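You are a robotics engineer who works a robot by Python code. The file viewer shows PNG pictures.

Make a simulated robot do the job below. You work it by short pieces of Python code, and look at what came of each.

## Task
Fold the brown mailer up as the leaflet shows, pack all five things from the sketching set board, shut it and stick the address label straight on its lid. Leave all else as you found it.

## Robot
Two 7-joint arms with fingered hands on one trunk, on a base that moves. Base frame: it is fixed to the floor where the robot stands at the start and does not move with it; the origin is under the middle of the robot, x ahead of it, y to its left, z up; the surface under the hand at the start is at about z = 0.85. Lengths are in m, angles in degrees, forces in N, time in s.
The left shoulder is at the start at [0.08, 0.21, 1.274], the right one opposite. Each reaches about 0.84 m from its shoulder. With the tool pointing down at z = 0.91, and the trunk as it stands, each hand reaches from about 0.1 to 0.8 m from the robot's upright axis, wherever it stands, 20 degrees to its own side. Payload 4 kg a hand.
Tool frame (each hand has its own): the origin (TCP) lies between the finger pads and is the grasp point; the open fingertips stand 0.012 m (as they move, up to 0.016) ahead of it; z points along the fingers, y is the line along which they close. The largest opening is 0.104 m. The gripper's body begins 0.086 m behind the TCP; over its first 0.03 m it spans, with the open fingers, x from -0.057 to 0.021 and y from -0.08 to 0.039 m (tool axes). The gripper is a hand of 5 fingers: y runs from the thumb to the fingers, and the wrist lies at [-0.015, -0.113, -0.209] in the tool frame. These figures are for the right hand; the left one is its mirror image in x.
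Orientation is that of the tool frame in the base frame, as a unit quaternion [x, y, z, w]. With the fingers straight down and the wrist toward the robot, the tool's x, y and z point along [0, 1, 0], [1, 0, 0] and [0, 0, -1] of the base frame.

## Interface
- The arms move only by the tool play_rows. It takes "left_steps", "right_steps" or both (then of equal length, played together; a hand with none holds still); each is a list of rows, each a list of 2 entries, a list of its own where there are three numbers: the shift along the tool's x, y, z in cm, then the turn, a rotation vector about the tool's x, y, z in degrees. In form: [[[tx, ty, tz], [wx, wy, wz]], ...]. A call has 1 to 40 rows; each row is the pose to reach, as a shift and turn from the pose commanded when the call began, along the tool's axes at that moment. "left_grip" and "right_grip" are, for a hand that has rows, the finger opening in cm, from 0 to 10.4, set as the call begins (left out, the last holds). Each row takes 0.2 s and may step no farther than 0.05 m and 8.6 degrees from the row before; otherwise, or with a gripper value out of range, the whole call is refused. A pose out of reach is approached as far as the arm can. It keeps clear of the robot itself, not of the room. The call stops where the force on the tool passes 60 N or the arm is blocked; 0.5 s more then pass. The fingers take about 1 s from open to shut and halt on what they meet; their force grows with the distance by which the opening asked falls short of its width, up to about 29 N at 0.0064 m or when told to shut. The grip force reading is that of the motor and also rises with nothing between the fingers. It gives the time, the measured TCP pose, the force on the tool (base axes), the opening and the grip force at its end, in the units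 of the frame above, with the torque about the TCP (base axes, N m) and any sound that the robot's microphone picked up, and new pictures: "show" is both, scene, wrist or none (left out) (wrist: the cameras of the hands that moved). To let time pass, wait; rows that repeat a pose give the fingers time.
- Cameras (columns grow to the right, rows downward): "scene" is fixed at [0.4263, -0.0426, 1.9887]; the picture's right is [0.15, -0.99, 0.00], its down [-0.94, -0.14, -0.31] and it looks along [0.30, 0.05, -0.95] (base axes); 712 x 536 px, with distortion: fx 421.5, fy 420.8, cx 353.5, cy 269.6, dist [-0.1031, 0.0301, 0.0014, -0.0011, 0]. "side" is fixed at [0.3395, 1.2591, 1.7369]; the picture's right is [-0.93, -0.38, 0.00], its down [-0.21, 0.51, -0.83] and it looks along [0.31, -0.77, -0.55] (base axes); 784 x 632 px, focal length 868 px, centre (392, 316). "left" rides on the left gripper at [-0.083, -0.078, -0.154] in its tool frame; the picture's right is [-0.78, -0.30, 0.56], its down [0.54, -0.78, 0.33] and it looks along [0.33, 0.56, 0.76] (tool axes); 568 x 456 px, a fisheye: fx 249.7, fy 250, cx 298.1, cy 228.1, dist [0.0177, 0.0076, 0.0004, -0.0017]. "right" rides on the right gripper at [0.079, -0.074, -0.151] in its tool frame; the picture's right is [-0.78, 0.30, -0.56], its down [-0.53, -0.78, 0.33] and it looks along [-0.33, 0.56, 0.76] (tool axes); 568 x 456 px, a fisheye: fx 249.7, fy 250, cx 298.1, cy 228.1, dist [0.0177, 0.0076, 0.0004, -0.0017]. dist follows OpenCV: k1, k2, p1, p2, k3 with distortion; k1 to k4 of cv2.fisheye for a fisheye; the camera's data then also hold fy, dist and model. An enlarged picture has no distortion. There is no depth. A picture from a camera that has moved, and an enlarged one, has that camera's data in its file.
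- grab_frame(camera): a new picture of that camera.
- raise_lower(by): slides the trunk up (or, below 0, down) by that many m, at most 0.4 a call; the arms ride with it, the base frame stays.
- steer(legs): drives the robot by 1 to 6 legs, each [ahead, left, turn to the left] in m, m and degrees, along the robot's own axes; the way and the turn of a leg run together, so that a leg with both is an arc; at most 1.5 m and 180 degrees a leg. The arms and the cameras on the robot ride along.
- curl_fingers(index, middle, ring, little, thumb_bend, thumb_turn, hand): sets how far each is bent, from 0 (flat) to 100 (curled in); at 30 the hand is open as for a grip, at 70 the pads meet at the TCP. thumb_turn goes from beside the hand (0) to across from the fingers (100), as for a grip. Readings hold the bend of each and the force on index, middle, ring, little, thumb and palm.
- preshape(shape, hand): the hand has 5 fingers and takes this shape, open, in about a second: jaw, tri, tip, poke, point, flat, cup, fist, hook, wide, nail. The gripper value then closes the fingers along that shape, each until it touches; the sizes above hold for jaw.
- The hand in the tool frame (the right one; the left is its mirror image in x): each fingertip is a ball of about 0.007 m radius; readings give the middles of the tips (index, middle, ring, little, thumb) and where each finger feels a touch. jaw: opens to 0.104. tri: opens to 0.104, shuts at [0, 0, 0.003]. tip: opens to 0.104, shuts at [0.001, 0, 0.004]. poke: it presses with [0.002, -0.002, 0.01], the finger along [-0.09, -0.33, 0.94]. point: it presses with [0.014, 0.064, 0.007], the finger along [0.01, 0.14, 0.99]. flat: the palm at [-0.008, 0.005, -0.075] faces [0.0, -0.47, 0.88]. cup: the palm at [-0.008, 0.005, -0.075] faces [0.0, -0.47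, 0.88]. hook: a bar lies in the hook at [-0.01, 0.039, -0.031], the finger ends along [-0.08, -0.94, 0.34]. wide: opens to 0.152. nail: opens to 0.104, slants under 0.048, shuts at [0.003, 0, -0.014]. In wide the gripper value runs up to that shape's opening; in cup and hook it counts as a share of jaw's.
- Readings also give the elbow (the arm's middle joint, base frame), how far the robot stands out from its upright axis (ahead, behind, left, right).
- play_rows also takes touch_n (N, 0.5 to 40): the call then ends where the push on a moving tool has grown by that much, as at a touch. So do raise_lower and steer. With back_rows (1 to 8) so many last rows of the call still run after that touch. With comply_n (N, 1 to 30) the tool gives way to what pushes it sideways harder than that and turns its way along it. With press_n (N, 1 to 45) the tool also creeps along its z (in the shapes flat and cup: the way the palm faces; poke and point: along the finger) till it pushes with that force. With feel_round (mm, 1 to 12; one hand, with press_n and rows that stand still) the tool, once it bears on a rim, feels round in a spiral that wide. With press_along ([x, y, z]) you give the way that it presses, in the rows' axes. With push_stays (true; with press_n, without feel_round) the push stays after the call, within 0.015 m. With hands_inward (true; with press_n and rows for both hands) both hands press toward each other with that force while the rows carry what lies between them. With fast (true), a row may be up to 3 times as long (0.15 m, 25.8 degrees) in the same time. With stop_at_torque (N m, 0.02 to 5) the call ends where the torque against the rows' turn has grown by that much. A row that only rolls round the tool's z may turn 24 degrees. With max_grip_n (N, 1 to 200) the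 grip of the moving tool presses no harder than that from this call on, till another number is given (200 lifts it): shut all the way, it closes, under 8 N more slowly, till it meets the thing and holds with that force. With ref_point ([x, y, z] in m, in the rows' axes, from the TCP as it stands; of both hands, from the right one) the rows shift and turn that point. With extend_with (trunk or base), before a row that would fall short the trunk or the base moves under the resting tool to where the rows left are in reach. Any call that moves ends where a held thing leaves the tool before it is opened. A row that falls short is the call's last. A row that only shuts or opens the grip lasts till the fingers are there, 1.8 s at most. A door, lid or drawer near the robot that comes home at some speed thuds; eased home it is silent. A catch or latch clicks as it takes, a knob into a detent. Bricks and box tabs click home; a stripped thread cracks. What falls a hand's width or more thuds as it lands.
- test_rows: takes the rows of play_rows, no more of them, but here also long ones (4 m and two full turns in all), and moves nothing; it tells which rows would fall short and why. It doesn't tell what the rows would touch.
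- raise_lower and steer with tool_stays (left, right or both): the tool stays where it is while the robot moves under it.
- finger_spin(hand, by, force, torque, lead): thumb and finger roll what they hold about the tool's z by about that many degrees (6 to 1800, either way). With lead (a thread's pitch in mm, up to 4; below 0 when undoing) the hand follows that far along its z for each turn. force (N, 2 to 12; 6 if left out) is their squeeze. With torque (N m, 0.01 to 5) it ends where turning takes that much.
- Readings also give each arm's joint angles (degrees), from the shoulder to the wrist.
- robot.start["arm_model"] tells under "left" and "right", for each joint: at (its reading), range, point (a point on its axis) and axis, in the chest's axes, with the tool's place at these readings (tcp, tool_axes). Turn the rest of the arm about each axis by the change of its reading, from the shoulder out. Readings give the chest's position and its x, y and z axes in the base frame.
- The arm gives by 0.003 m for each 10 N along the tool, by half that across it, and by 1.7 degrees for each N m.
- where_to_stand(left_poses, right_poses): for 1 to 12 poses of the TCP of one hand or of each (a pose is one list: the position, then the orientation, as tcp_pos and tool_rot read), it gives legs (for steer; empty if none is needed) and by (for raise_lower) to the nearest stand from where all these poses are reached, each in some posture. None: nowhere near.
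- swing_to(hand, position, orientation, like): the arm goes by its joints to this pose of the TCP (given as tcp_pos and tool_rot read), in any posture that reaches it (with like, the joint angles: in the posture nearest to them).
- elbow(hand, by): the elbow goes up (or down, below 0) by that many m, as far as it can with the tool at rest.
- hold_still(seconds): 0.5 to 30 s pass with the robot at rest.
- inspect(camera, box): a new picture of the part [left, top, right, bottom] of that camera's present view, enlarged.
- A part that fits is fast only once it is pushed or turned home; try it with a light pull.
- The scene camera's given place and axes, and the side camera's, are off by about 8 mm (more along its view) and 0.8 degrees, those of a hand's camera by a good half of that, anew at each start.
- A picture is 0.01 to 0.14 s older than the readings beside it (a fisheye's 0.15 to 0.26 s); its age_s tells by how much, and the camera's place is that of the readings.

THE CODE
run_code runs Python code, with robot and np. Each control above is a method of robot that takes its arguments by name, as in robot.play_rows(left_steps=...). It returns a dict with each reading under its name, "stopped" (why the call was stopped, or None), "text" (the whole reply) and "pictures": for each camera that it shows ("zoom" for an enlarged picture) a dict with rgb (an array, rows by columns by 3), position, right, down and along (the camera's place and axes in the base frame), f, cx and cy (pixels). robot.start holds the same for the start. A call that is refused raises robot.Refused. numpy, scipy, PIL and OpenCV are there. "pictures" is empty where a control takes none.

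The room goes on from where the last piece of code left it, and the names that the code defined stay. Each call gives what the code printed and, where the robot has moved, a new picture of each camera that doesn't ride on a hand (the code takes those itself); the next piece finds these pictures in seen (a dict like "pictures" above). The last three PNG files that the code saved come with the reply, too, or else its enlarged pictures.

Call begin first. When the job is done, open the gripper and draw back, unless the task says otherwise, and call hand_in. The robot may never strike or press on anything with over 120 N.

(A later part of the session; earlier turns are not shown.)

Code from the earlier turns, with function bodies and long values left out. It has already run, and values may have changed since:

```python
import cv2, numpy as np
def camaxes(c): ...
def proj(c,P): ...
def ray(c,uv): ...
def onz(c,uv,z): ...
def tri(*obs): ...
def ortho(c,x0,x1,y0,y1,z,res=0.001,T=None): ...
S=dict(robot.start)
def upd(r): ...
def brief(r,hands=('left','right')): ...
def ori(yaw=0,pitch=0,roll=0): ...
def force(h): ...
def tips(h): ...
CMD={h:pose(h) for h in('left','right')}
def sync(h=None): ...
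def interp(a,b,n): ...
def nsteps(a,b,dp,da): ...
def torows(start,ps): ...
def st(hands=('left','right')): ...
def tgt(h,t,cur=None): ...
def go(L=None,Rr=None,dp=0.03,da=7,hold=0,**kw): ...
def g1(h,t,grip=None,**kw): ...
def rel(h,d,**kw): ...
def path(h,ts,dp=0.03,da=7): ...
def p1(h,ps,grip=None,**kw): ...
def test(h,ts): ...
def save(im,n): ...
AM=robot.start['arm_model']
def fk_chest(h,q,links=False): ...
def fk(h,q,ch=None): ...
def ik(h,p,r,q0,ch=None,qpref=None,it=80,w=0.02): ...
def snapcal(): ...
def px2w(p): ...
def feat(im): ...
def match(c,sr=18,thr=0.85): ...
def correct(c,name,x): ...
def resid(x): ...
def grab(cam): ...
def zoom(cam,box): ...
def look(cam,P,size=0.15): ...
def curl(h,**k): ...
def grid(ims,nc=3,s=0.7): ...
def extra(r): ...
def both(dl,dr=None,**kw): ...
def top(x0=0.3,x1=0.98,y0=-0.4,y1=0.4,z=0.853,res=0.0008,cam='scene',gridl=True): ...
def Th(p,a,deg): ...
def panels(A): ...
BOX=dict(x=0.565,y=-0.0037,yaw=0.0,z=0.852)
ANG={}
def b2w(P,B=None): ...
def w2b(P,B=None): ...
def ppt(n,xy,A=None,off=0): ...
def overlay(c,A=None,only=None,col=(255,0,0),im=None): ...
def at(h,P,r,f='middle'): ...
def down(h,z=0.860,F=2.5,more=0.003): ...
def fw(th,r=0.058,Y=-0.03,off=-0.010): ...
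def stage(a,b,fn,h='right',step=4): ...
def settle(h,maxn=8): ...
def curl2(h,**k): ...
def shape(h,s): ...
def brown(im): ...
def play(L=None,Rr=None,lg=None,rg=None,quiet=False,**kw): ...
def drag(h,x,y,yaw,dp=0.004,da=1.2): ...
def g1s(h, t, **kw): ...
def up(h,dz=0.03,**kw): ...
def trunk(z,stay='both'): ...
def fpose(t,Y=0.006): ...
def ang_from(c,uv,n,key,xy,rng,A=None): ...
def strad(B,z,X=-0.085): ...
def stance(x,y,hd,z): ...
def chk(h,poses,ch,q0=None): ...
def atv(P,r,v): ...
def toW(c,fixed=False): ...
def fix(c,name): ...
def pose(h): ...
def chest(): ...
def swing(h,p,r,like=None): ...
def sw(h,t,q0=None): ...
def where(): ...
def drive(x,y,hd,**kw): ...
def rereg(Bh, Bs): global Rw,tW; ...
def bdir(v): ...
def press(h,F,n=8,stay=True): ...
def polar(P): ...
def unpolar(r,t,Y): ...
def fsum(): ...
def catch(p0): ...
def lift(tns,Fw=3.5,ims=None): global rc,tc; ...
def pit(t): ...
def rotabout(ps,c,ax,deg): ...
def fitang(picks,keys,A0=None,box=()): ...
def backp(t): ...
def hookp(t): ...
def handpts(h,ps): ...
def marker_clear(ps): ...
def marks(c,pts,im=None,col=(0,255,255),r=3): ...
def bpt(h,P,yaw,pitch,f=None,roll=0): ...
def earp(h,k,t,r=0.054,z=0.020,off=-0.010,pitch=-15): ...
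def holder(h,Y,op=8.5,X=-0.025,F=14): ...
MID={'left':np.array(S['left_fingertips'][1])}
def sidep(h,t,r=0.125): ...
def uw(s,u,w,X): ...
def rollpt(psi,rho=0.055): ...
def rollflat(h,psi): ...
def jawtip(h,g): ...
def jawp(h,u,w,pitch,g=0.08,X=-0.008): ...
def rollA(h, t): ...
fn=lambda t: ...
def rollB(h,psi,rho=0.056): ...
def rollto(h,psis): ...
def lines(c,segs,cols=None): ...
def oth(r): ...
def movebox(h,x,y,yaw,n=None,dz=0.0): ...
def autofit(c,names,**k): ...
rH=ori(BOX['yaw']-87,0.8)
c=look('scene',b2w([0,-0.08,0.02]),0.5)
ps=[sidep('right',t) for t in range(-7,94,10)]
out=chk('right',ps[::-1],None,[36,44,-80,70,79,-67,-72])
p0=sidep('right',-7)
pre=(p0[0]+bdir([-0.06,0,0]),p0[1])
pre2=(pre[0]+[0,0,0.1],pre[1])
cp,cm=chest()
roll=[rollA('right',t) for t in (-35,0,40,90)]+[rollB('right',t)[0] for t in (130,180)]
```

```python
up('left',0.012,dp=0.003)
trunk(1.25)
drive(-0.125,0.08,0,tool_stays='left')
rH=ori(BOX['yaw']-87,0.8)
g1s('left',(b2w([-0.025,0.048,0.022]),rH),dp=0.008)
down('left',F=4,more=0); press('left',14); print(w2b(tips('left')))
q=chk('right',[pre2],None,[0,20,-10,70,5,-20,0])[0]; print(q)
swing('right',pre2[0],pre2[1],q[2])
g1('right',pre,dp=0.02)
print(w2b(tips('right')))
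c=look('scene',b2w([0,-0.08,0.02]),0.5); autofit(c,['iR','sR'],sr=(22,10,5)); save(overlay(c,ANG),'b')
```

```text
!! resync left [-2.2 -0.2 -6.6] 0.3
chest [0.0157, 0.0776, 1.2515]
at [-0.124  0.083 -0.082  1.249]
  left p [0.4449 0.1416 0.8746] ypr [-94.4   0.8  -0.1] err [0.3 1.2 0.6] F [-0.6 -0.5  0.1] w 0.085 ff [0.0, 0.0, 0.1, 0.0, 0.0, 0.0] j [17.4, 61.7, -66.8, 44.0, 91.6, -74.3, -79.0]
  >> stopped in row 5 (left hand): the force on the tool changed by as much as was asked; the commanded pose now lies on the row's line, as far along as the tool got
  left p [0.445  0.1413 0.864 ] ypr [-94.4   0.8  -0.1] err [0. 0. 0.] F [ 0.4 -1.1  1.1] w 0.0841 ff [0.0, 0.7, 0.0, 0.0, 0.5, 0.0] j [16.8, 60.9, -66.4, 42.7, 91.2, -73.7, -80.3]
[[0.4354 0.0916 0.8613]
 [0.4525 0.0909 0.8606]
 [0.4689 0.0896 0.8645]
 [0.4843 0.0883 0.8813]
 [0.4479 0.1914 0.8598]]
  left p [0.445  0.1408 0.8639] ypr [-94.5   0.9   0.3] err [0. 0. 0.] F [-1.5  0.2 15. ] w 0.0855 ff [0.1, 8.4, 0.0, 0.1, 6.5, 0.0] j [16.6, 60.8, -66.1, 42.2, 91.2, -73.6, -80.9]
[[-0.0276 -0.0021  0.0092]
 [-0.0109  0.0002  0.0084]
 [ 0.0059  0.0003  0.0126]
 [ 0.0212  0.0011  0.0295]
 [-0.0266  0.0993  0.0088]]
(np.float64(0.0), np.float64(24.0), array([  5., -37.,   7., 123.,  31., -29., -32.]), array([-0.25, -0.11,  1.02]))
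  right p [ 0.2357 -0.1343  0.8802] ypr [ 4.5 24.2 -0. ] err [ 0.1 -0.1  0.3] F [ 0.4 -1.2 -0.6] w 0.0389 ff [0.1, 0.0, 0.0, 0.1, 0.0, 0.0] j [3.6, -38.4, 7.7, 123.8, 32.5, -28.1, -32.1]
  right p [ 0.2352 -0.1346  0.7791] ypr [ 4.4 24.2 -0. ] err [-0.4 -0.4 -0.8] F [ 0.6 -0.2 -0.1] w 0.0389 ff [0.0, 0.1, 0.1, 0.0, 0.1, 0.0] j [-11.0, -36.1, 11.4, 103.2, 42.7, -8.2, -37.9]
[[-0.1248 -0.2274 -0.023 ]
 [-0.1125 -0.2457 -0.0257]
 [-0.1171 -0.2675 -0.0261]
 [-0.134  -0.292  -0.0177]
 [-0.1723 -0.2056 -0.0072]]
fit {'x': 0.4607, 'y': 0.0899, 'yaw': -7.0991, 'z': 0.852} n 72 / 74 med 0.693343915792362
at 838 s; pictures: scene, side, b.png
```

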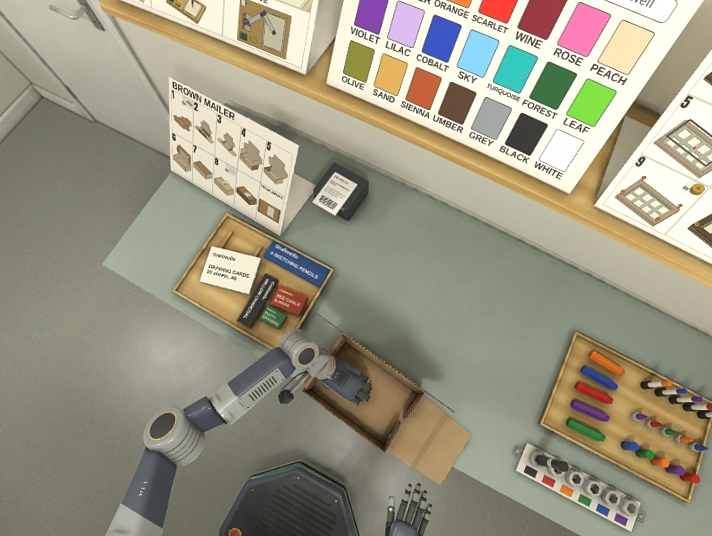

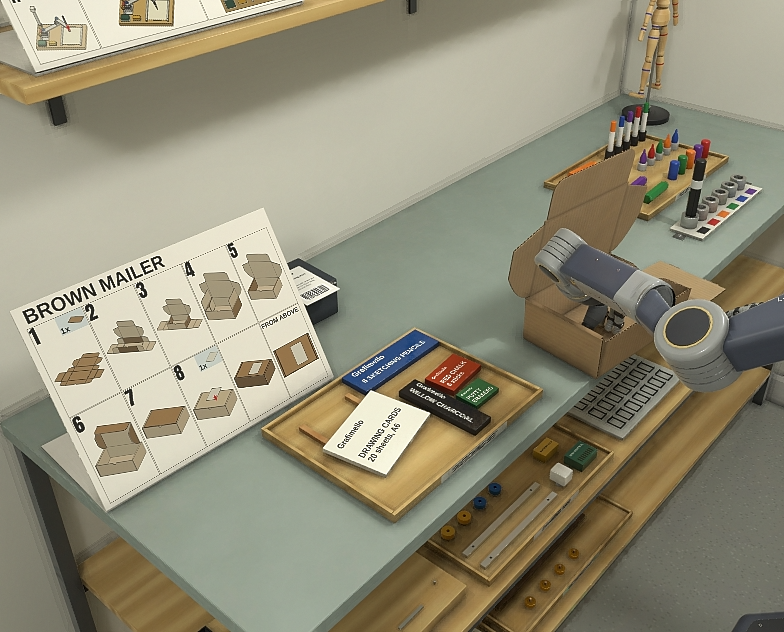

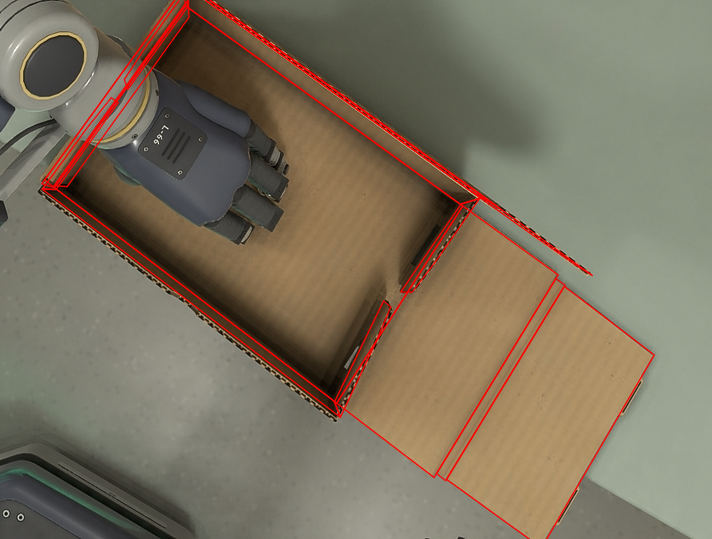

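```python
g1('right',sidep('right',-7),dp=0.008,touch_n=4)
fn=lambda t: sidep('right',t)
for a,b in ((-7,8),(8,25),(25,45)): stage(a,b,fn,'right',step=2.5)
st()
c=look('scene',b2w([0,-0.12,0.05]),0.4); save(overlay(c,dict(ANG,sR=45)),'b')
c=look('side',b2w([0.03,-0.16,0.1]),0.4); save(c['rgb'],'a')
c=look('left',b2w([0.07,-0.16,0.1]),0.2); save(c['rgb'],'c')
```

```text
right p [ 0.295  -0.1437  0.7787] ypr [ 5. 24. -0.] err [-0.1 -0.2 -1.2] F [-0.  -0.9 -0.8] w 0.0389 ff [0.1, 0.5, 0.0, 0.1, 0.0, 0.0] j [-10.5, -24.1, 15.6, 98.0, 40.3, -16.8, -37.7]
8 F [-1.2  0.2 -2. ] ff [1.3, 0.0, 0.0, 0.0, 0.0, 0.0] other [-1.1  0.8 15.5] err [ 0.1 -0.3  0.2]
25 F [-1.  -0.4 -0.7] ff [1.4, 0.1, 0.1, 0.0, 0.0, 0.0] other [ 1.  -0.8 13.3] err [-0.6  0.6 -0.6]
45 F [-0.5 -0.5 -1.3] ff [1.1, 0.0, 0.1, 0.1, 0.1, 0.0] other [-1.   0.1 13.9] err [-0.8 -0.7  1. ]
  left p [0.4444 0.1404 0.864 ] ypr [-94.3   1.1   0.3] err [-0.6 -0.3  0.1] F [-1.   0.1 13.9] w 0.0856 ff [0.0, 6.7, 0.0, 0.1, 6.6, 0.1] j [16.7, 60.7, -65.9, 42.5, 90.9, -73.5, -80.5]
  right p [ 0.3319 -0.1642  0.8945] ypr [34.4 19.3  0.1] err [-0.8 -0.7  1. ] F [-0.5 -0.5 -1.3] w 0.0393 ff [1.1, 0.0, 0.1, 0.1, 0.1, 0.0] j [-9.0, 5.6, 43.0, 102.4, 47.9, -83.0, -64.9]
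at 848 s; pictures: scene, side, b.png, a.png, c.png
```

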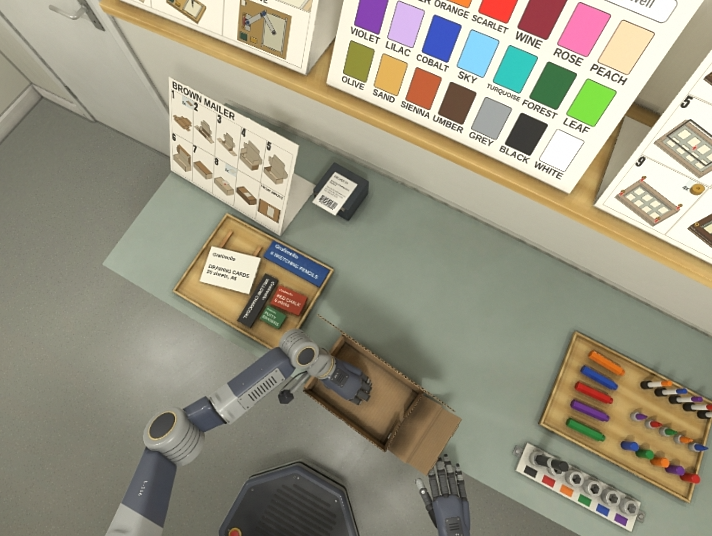

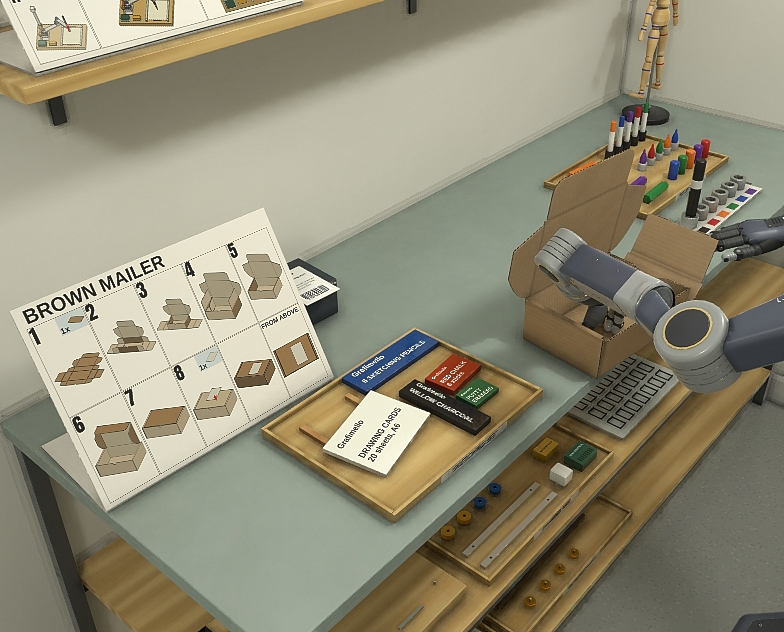

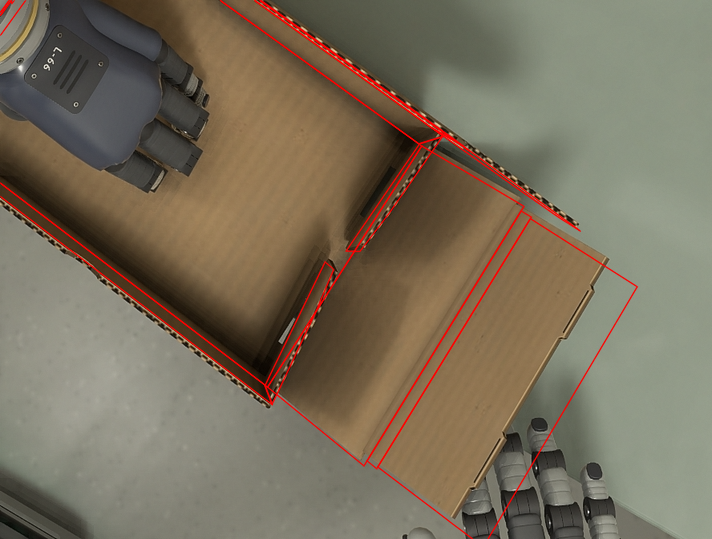

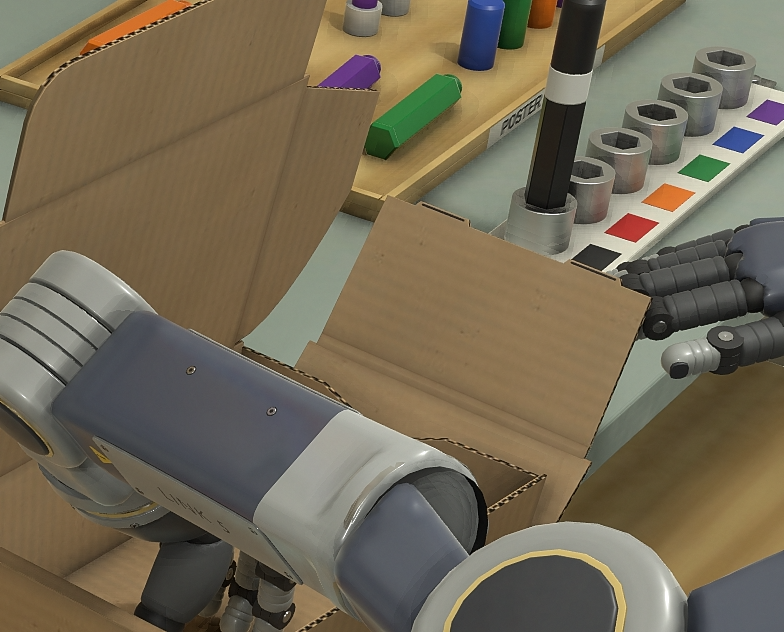

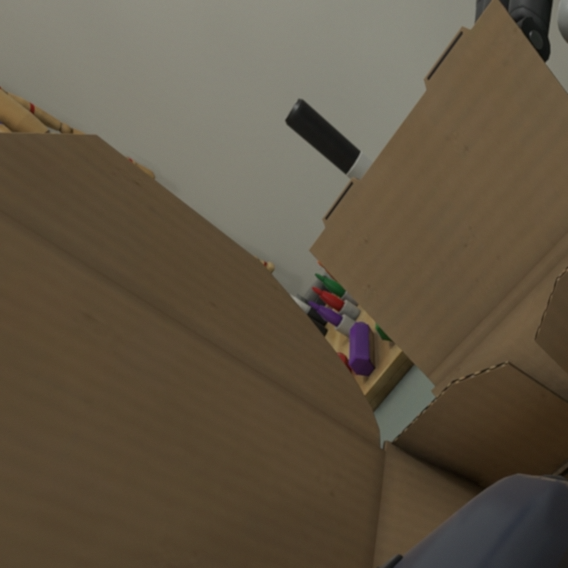

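```python
r=upd(robot.elbow(hand='right',by=0.06)); st(('right',))
for a,b in ((45,55),(55,65),(65,78),(78,93)):
    r=stage(a,b,fn,'right',step=2.5); print(S['right_joint angles'])
    if S['right_finger forces'][0]+S['right_finger forces'][1]>5 and b<80: break
c=look('scene',b2w([0,-0.12,0.05]),0.4); save(overlay(c,dict(ANG,sR=90)),'b')
c=look('side',b2w([0.03,-0.12,0.1]),0.4); save(c['rgb'],'a')
```

```text
  right p [ 0.3318 -0.1644  0.894 ] ypr [34.1 19.2  0.2] err [-0.9 -1.   0.5] F [ 0.2 -0.7 -0.4] w 0.0398 ff [0.9, 0.1, 0.0, 0.1, 0.0, 0.0] j [-38.9, 35.1, 97.2, 102.3, 21.6, -100.3, -89.6]
55 F [-0.5  0.   1.1] ff [0.6, 0.0, 0.0, 0.0, 0.0, 0.0] other [-1.1  1.4 14.4] err [ 0.2 -0.1  0.4]
[-29.0, 36.8, 84.7, 98.1, 18.6, -107.5, -90.1]
65 F [-0.4 -0.  -0.6] ff [0.4, 0.0, 0.1, 0.1, 0.0, 0.1] other [-1.3  1.  13.1] err [-0.9  0.   0.6]
[-22.2, 40.3, 75.2, 93.2, 15.3, -112.9, -91.9]
78 F [-0.5 -1.   0.2] ff [0.0, 0.7, 0.0, 0.0, 0.0, 0.0] other [-0.4  0.4 13. ] err [-0.4 -0.5  0.8]
[-11.8, 39.8, 55.2, 84.8, 21.1, -115.4, -87.9]
93 F [-0.7 -1.2  0. ] ff [0.0, 0.7, 0.0, 0.0, 0.0, 0.0] other [-0.5  0.8 14.5] err [ 1.  -1.3 -0.4]
[-8.9, 40.3, 43.7, 80.7, 24.8, -114.1, -84.6]
at 858 s; pictures: scene, side, b.png, a.png
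```

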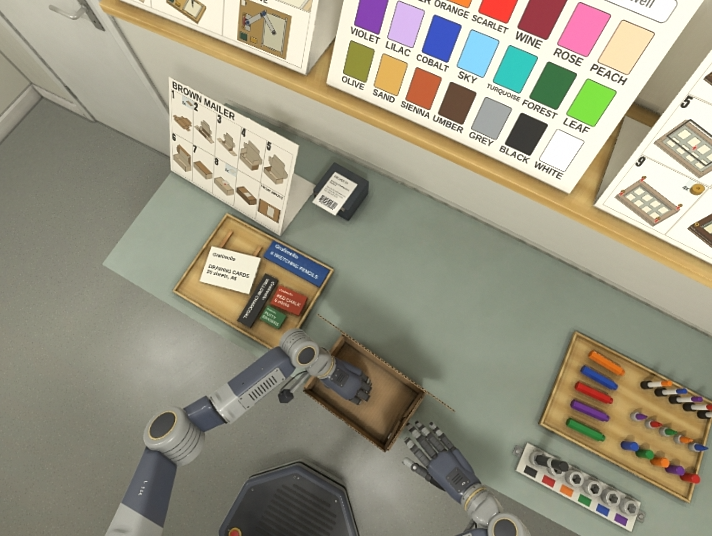

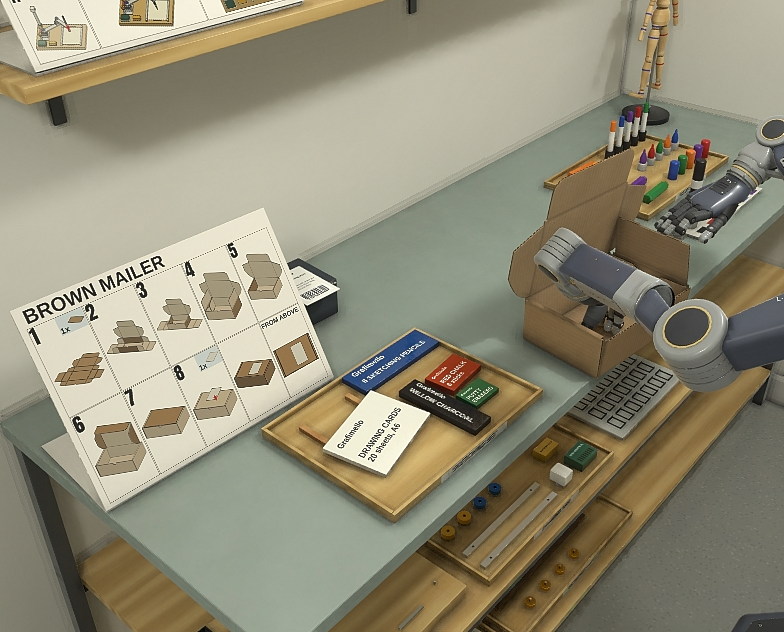

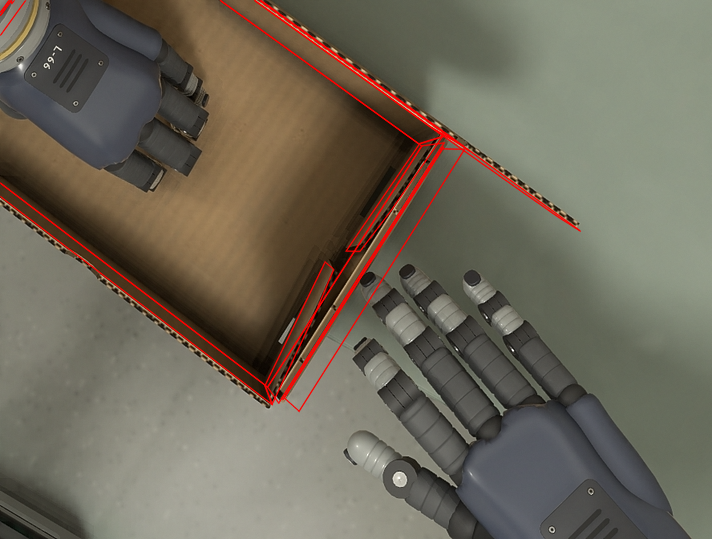

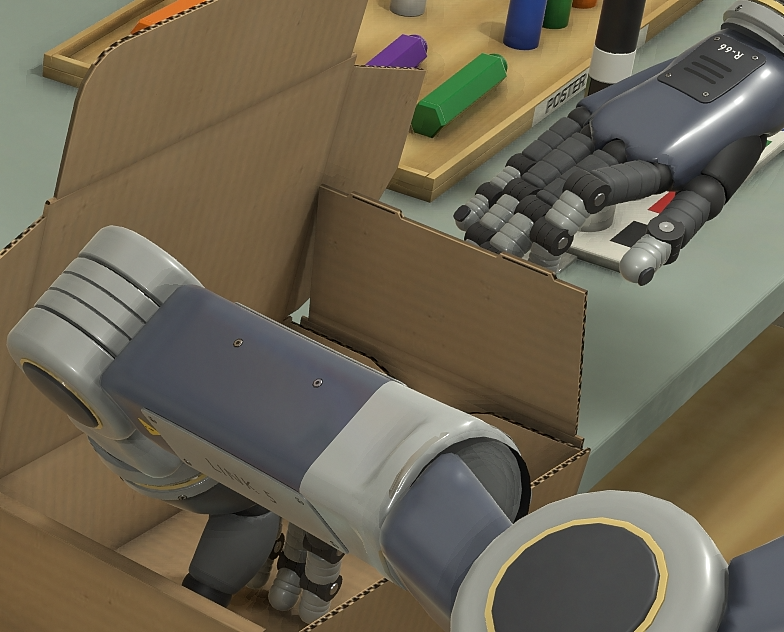

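```python
start=(b2w([-0.02,-0.27,0.15]),ori(BOX['yaw']+88,25))
roll=[rollA('right',t) for t in (-35,-20,0,20,40,90)]+[rollB('right',t)[0] for t in (130,180)]
print('marker',marker_clear([start]),[marker_clear([p]) for p in roll])
o=chk('right',[start]+roll,None,[36,44,-80,70,79,-67,-72]); 
for a in o: print(a)
p,r=CMD['right']
g1('right',(p+bdir([-0.02,-0.05,0.0]),r),dp=0.008)
g1('right',(p+bdir([-0.06,-0.10,0.03]),ori(BOX['yaw']+60,20)),dp=0.015)
c=look('scene',b2w([0,-0.12,0.05]),0.4); save(overlay(c,dict(ANG,sR=62,pR=10,iR=10)),'b')
```

```text
marker 0.118 [np.float64(0.046), np.float64(0.055), np.float64(0.079), np.float64(0.11), np.float64(0.118), np.float64(0.124), np.float64(0.213), np.float64(0.249)]
(np.float64(0.0), np.float64(25.0), array([ 53.,  63., -62.,  55., 114., -90., -84.]), array([ 0.09, -0.35,  1.11]))
(np.float64(0.0), np.float64(17.0), array([  40.,   55.,  -48.,   30.,  115.,  -98., -104.]), array([ 0.12, -0.29,  1.07]))
(np.float64(0.0), np.float64(22.0), array([ 42.,  54., -49.,  41., 113., -93., -97.]), array([ 0.11, -0.29,  1.06]))
(np.float64(0.0), np.float64(28.0), array([ 41.,  53., -51.,  50., 110., -87., -89.]), array([ 0.12, -0.29,  1.06]))
(np.float64(0.0), np.float64(32.0), array([ 38.,  54., -53.,  55., 106., -83., -83.]), array([ 0.12, -0.29,  1.06]))
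(np.float64(0.0), np.float64(34.0), array([ 36.,  53., -52.,  56., 105., -81., -82.]), array([ 0.13, -0.28,  1.06]))
(np.float64(0.0), np.float64(37.0), array([ 31.,  49., -49.,  51., 102., -78., -86.]), array([ 0.13, -0.25,  1.04]))
(np.float64(0.0), np.float64(42.0), array([ 27.,  60., -65.,  58.,  86., -73., -64.]), array([ 0.17, -0.26,  1.09]))
(np.float64(0.0), np.float64(41.0), array([ 22.,  65., -75.,  55.,  80., -74., -56.]), array([ 0.19, -0.25,  1.12]))
  right p [ 0.3642 -0.1625  0.9487] ypr [68.1 12.2 -0.1] err [-0.7 -1.2  0. ] F [ 0.2  0.1 -0.5] w 0.0269 ff [0.1, 0.2, 0.0, 0.0, 0.0, 0.0] j [10.4, 34.4, 23.7, 82.0, 39.9, -115.3, -80.3]
  right p [ 0.3194 -0.2065  0.9794] ypr [53.  20.  -0.3] err [ 0.4 -0.5  0.7] F [ 0.1 -0.3 -1.1] w 0.0269 ff [0.1, 0.0, 0.1, 0.0, 0.1, 0.0] j [19.6, 26.2, 26.7, 96.2, 51.8, -115.7, -70.8]
at 862 s; pictures: scene, side, b.png
```

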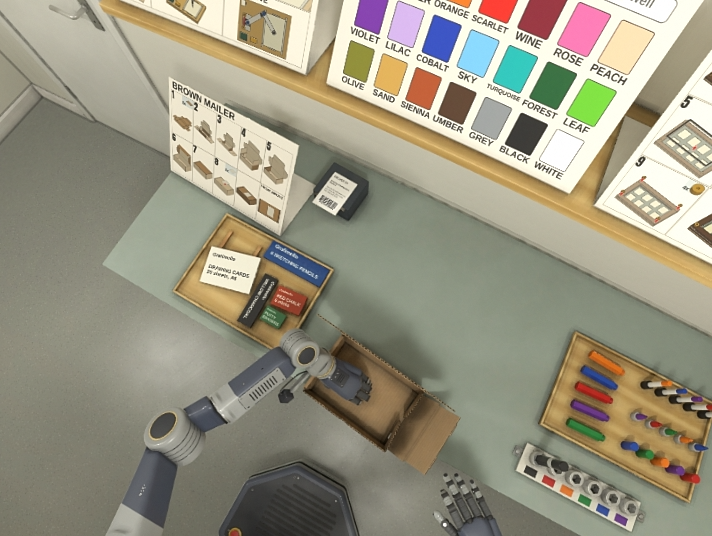

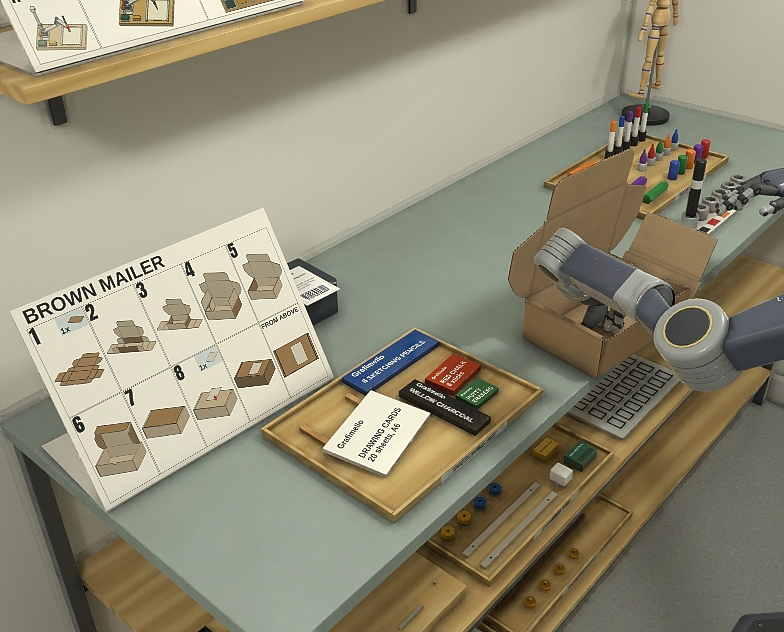

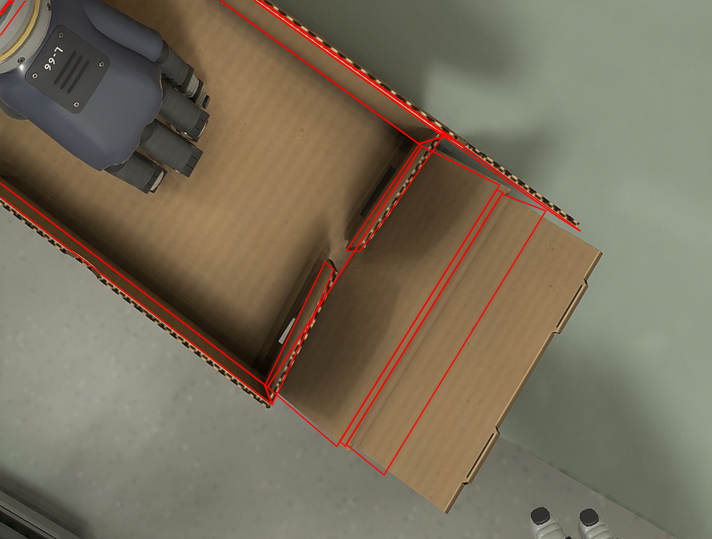

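```python
shape('right','jaw'); g1('right',CMD['right'],grip=6.5,hold=4,quiet=True,max_grip_n=12)
a=rollA('right',-35); preA=(a[0]+bdir([-0.02,-0.03,0]),a[1]); preB=(a[0]+bdir([-0.10,-0.03,0.03]),a[1])
print(marker_clear([a]),marker_clear([preA]),marker_clear([preB]))
q=chk('right',[preB,preA],None,[40,55,-48,30,115,-98,-104]); print(q)
rel('right',[-0.03,0,0.06],quiet=True)
hi=(preB[0]+[0,0,0.05],preB[1]); q=chk('right',[hi],None,q[0][2])[0]; print(q)
swing('right',hi[0],hi[1],q[2])
g1('right',preB,dp=0.015); 
c=look('scene',b2w([0,-0.25,0.05]),0.6); save(c['rgb'],'b')
```

```text
right [30.0, 30.0, 30.0, 30.0, 30.0, 97.0] [[0.0062, 0.0591, 0.0024], [-0.0104, 0.059, 0.0032], [-0.0267, 0.0602, 0.0005], [-0.0428, 0.0571, -0.0187], [0.0005, -0.06, 0.0024]]
0.046 0.073 0.154
[(np.float64(0.0), np.float64(19.0), array([ 69.,  47., -66.,  65., 121., -96., -92.]), array([ 0.01, -0.33,  1.04])), (np.float64(0.0), np.float64(15.0), array([  47.,   54.,  -53.,   34.,  118., -100., -104.]), array([ 0.1 , -0.31,  1.07]))]
(np.float64(0.0), np.float64(20.0), array([ 70.,  50., -64.,  71., 123., -95., -85.]), array([ 0.01, -0.35,  1.05]))
  right p [ 0.3174 -0.1653  1.0194] ypr [83.  42.  -0.1] err [-0.2 -0.4  0.3] F [ 0.4 -0.8 -0.5] w 0.0663 ff [0.0, 0.1, 0.0, 0.0, 0.1, 0.0] j [72.2, 53.5, -70.6, 71.7, 128.6, -92.1, -86.7]
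  right p [ 0.3164 -0.1633  0.9694] ypr [83.3 42.1 -0.1] err [-1.2  1.6  0.3] F [-0.4  0.2  0. ] w 0.0663 ff [0.1, 0.0, 0.1, 0.0, 0.0, 0.0] j [71.4, 49.7, -72.9, 66.1, 125.8, -92.8, -94.0]
at 872 s; pictures: scene, side, b.png
```

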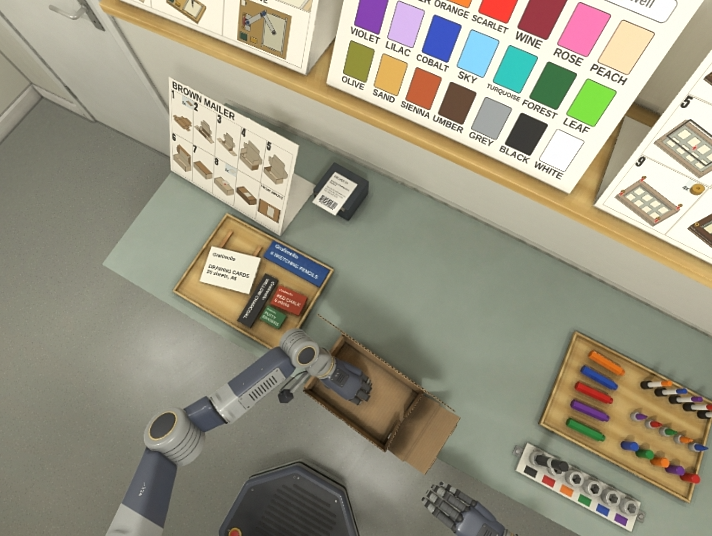

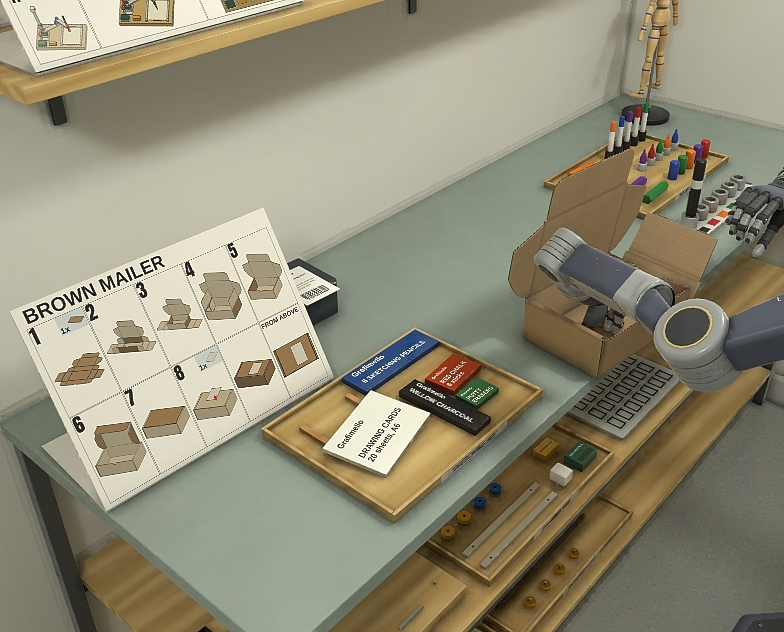

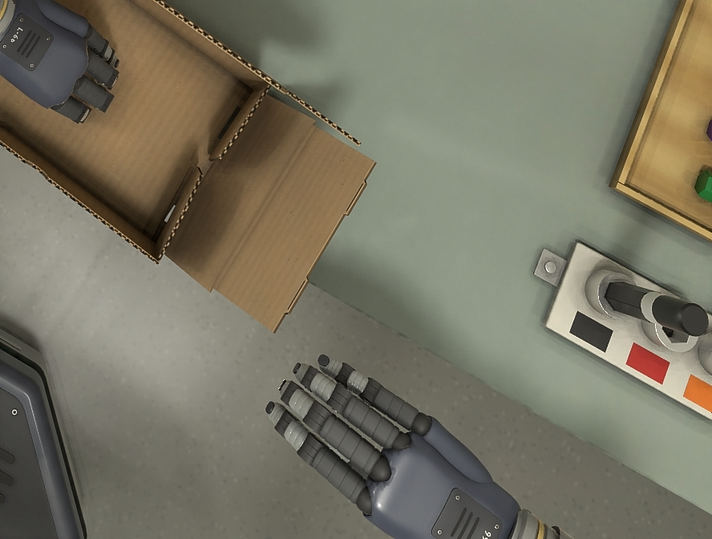

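```python
def rollA2(t):
    a=rollA('right',t); return (a[0]+bdir([np.interp(t,[-35,0],[-0.018,0]),0,0]),a[1])
g1('right',preA,dp=0.012,touch_n=4); g1('right',rollA2(-35),dp=0.006,touch_n=4)
for a,b in ((-35,-15),(-15,20),(20,55),(55,90)):
    r=stage(a,b,rollA2,'right',step=3); print(S['right_joint angles'])
    if r['stopped']: break
c=look('scene',b2w([0,-0.08,0.05]),0.4); save(overlay(c,dict(ANG,sR=90,pR=45,iR=45)),'b')
c=look('left',b2w([0,-0.1,0.06]),0.25); save(c['rgb'],'a')
```

```text
right p [ 0.3978 -0.1761  0.9388] ypr [83.3 42.1 -0.1] err [ 0.8 -1.3 -0.3] F [-0.4 -0.7 -0.2] w 0.0663 ff [0.0, 0.1, 0.0, 0.0, 0.1, 0.0] j [50.0, 57.4, -67.1, 35.7, 130.2, -96.3, -106.1]
  right p [ 0.4032 -0.1448  0.9387] ypr [83.2 42.1 -0.1] err [ 0.5  0.5 -0.4] F [-0.3  0.9 -0.4] w 0.0665 ff [0.0, 0.1, 0.0, 0.0, 0.0, 0.0] j [49.0, 55.4, -66.6, 40.3, 129.0, -92.1, -103.6]
-15 F [ 0.2 -0.5 -0.4] ff [0.0, 0.3, 0.0, 0.1, 0.1, 0.0] other [ 0.5 -0.9 13.3] err [-0.1  1.3  0.1]
[48.2, 57.7, -68.7, 48.3, 127.6, -85.0, -96.3]
20 F [-0.4 -1.2  0. ] ff [0.6, 0.7, 0.0, 0.0, 0.0, 0.0] other [ 0.5  0.7 15.2] err [-0.4  0.6  0.6]
[44.1, 61.0, -71.9, 57.2, 123.3, -74.3, -85.6]
55 F [ 0.3 -0.8  2.8] ff [2.1, 0.1, 0.1, 0.0, 0.1, 0.0] other [ 0.6  0.2 15.2] err [0.6 1.3 1. ]
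[40.2, 59.1, -71.5, 56.8, 121.7, -70.8, -85.3]
90 F [0.1 0.8 1.5] ff [0.0, 1.5, 0.0, 0.0, 0.1, 0.0] other [-0.3 -0.5 13.8] err [-1.4  1.2  1.1]
[37.0, 56.8, -72.4, 53.2, 121.9, -68.5, -89.0]
at 890 s; pictures: scene, side, b.png, a.png
```

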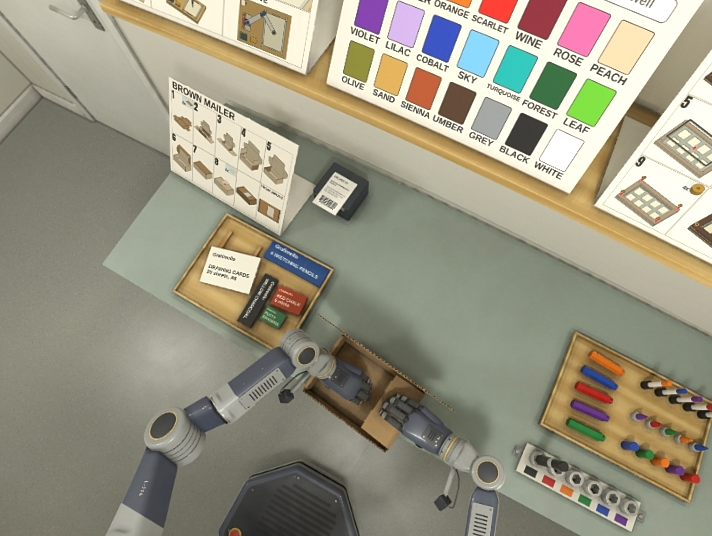

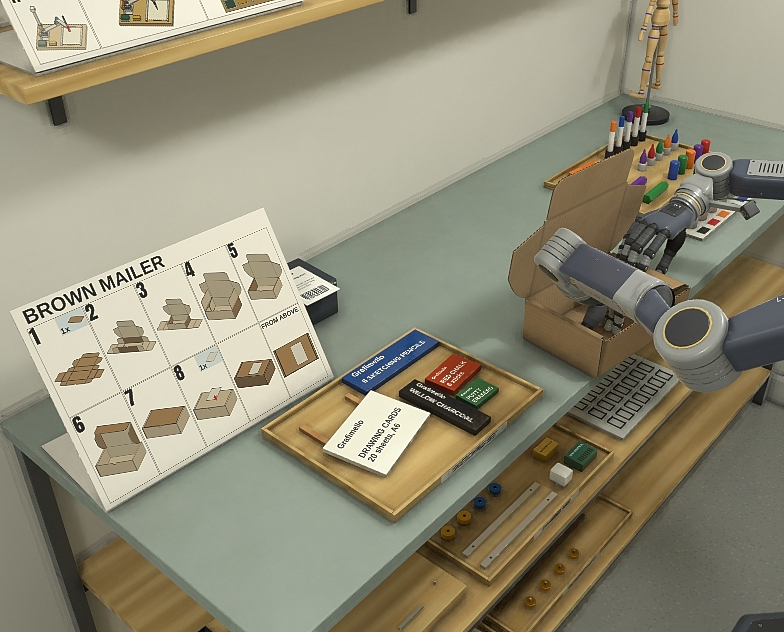

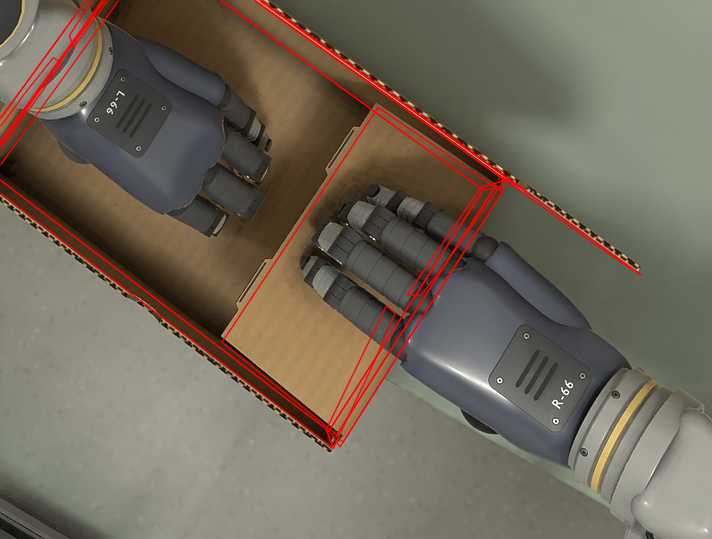

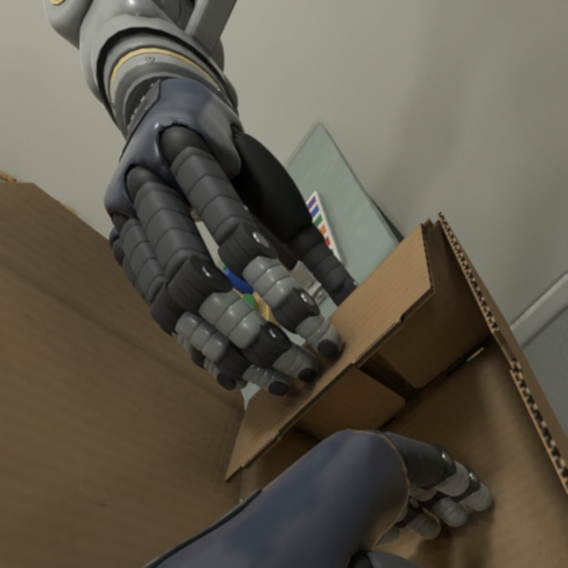

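```python
rollto('right',(102,114,126,138,150,160,168,174,180))
c=look('left',b2w([0,-0.115,0.03]),0.2); save(c['rgb'],'a')
c=look('scene',b2w([0,-0.08,0.05]),0.3); save(c['rgb'],'b')
```

```text
102 g 0.0771 w 0.0534 mid [-0.0633  0.0817] thumb [-0.1294  0.057 ] ff [0.3, 1.2, 0.1, 0.0, 1.6, 0.0] F [ 0.3 -2.4  1.6] o [ 0.  -0.3 14.2]
114 g 0.0725 w 0.058 mid [-0.0604  0.0719] thumb [-0.1322  0.056 ] ff [0.0, 1.6, 0.0, 0.1, 0.0, 0.0] F [1.  0.  1.7] o [ 0.2  0.6 14.9]
126 g 0.0672 w 0.0468 mid [-0.0659  0.0592] thumb [-0.1296  0.056 ] ff [0.5, 1.0, 0.1, 0.0, 1.5, 0.0] F [-0.8 -0.6  2.5] o [-0.1  1.  14.8]
138 g 0.0611 w 0.0462 mid [-0.0699  0.0499] thumb [-0.1322  0.0528] ff [1.6, 0.3, 0.0, 0.1, 0.0, 0.1] F [-0.   0.1  2.4] o [ 0.5  0.2 12.2]
150 g 0.0535 w 0.0356 mid [-0.0795  0.0405] thumb [-0.1291  0.0483] ff [1.7, 0.4, 0.0, 0.0, 2.5, 0.0] F [-0.3 -0.4  1.9] o [ 1.  -0.3 12.1]
160 g 0.0459 w 0.0295 mid [-0.0876  0.0338] thumb [-0.1291  0.044 ] ff [1.7, 0.0, 0.1, 0.0, 1.8, 0.0] F [-1.2 -0.9  2.8] o [-0.3  1.4 13.6]
168 g 0.039 w 0.0272 mid [-0.0913  0.0328] thumb [-0.1279  0.0419] ff [5.8, 1.5, 0.0, 0.1, 8.5, 0.0] F [-0.9 -0.   6.7] o [ 0.7  0.4 14.2]
174 g 0.0333 w 0.0274 mid [-0.0917  0.0323] thumb [-0.1283  0.0419] ff [8.6, 4.5, 0.1, 0.0, 9.0, 0.1] F [ 0.8  2.7 10.9] o [ 1.  -1.  14.3]
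180 g 0.0274 w 0.0275 mid [-0.0934  0.031 ] thumb [-0.1297  0.0403] ff [9.7, 5.3, 0.1, 0.1, 8.7, 0.0] F [ 1.3  4.3 13.1] o [ 0.9 -1.7 14. ]
at 904 s; pictures: scene, side, a.png, b.png
```

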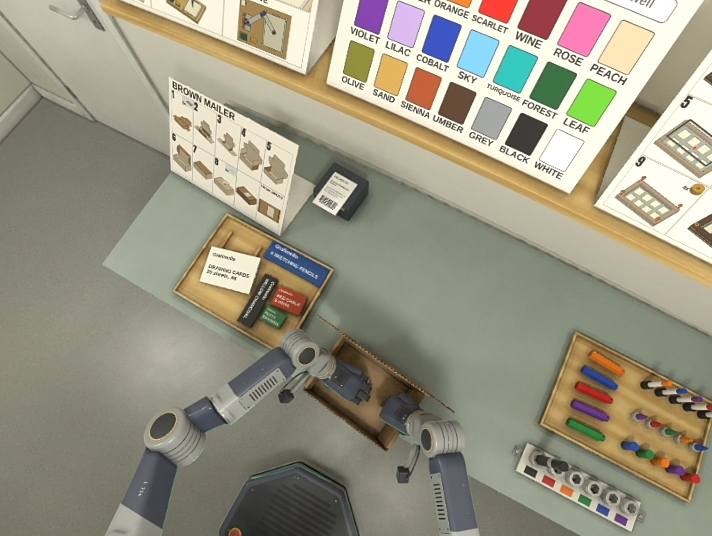

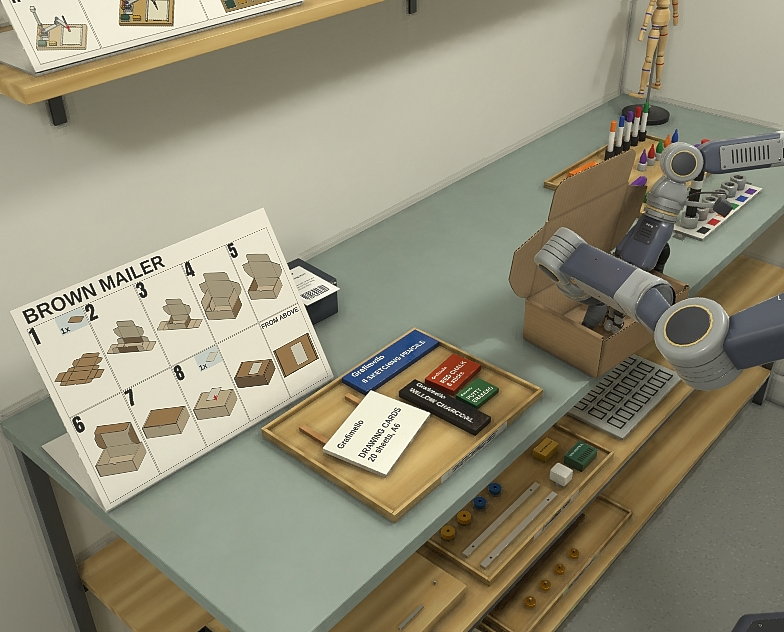

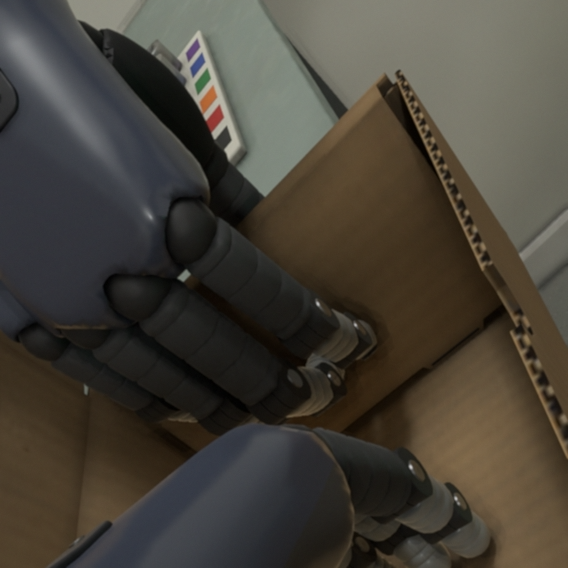

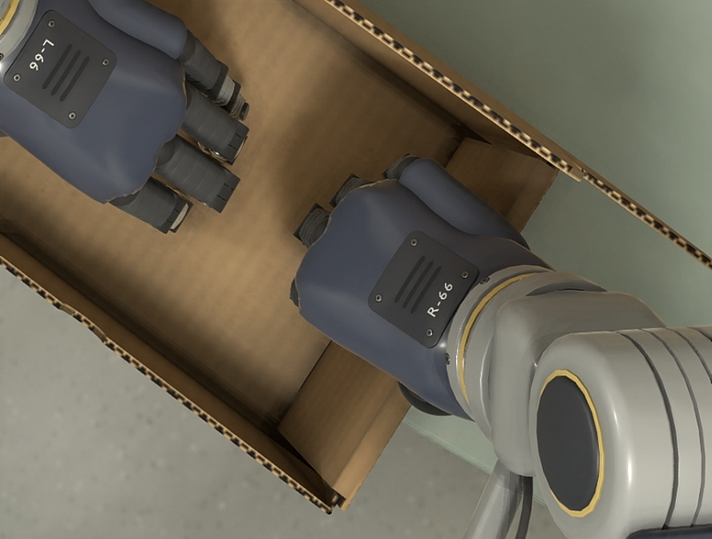

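```python
for i in range(3):
    r=g1s('right',CMD['right'][0]+[0,0,0.002],dp=0.001,hold=3,quiet=True)
    T=w2b(tips('right')); print(S['right_grip_width'],T[1][1:],T[4][1:],S['right_finger forces'],np.round(force('right'),1))
    if S['right_grip_width']<0.015: break
c=look('left',b2w([-0.02,-0.115,0.03]),0.15); save(c['rgb'],'a')
```

```text
0.0264 [-0.094   0.0322] [-0.1304  0.0416] [9.8, 4.2, 0.4, 0.1, 8.1, 0.0] [ 1.2  4.9 10. ]
0.0259 [-0.094   0.0326] [-0.1304  0.0419] [8.9, 3.2, 1.5, 0.1, 7.9, 0.0] [2.8 3.8 8.1]
0.0254 [-0.0944  0.0329] [-0.1296  0.0423] [8.4, 3.0, 1.7, 0.1, 7.4, 0.0] [3.5 5.2 3.3]
at 907 s; pictures: scene, side, a.png
```

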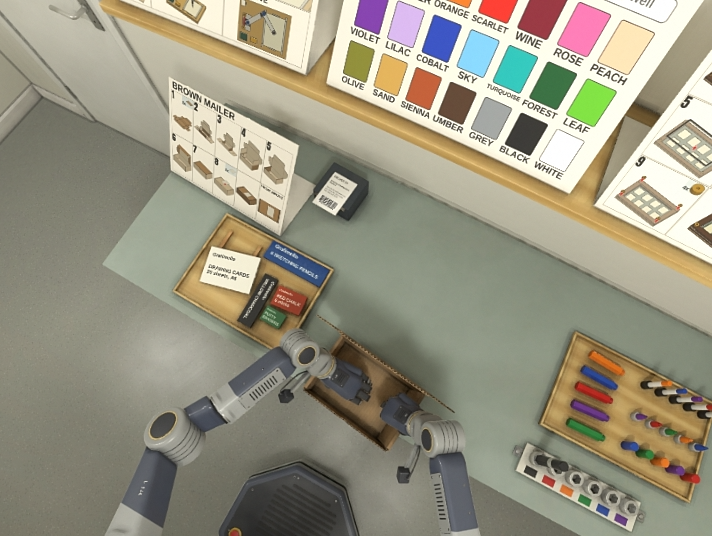

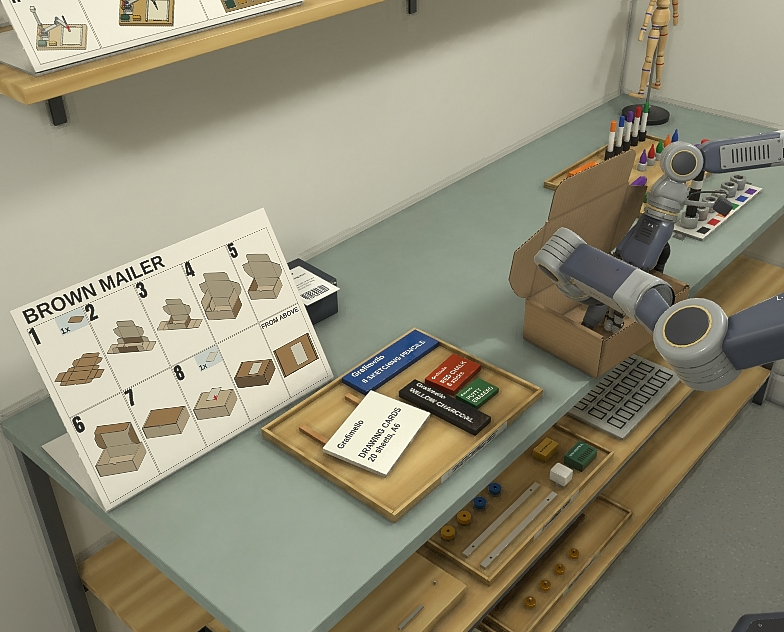

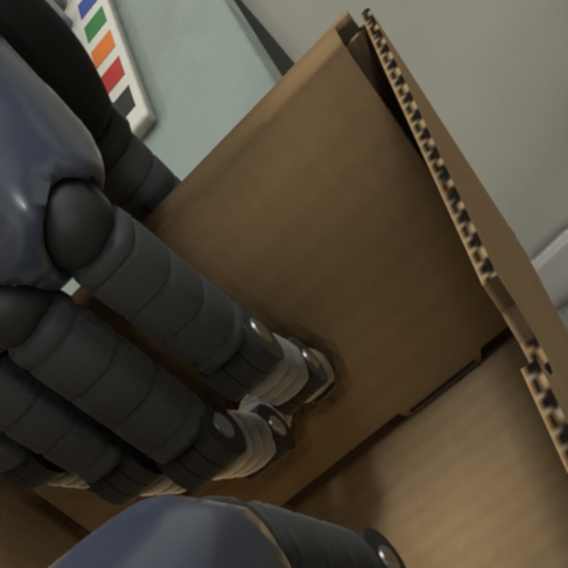

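```python
for i in range(3):
    r=g1s('right',CMD['right'][0]+[0,0,0.0015],grip=0.0,max_grip_n=[16,22,22][i],dp=0.001,hold=5,quiet=True)
    T=w2b(tips('right')); print(S['right_grip_width'],T[1][1:],T[4][1:],S['right_finger forces'],np.round(force('right'),1),np.round(force('left'),1))
    if S['right_grip_width']<0.015: break
c=look('left',b2w([-0.02,-0.115,0.03]),0.15); save(c['rgb'],'a')
```

```text
0.0252 [-0.0946  0.033 ] [-0.1298  0.0424] [8.6, 3.6, 2.5, 0.0, 9.8, 0.1] [2.4 4.5 2. ] [ 0.3 -3.5 14.1]
0.0158 [-0.1028  0.034 ] [-0.1288  0.0412] [9.4, 4.5, 0.3, 0.0, 15.2, 0.1] [ 0.4 -1.5 -1.1] [ 0.5 -1.2 12.7]
0.0111 [-0.1078  0.0359] [-0.1279  0.0397] [8.4, 3.6, 0.0, 0.0, 15.3, 0.0] [-0.  -3.3  0. ] [-0.7  0.9 13.7]
at 913 s; pictures: scene, side, a.png
```

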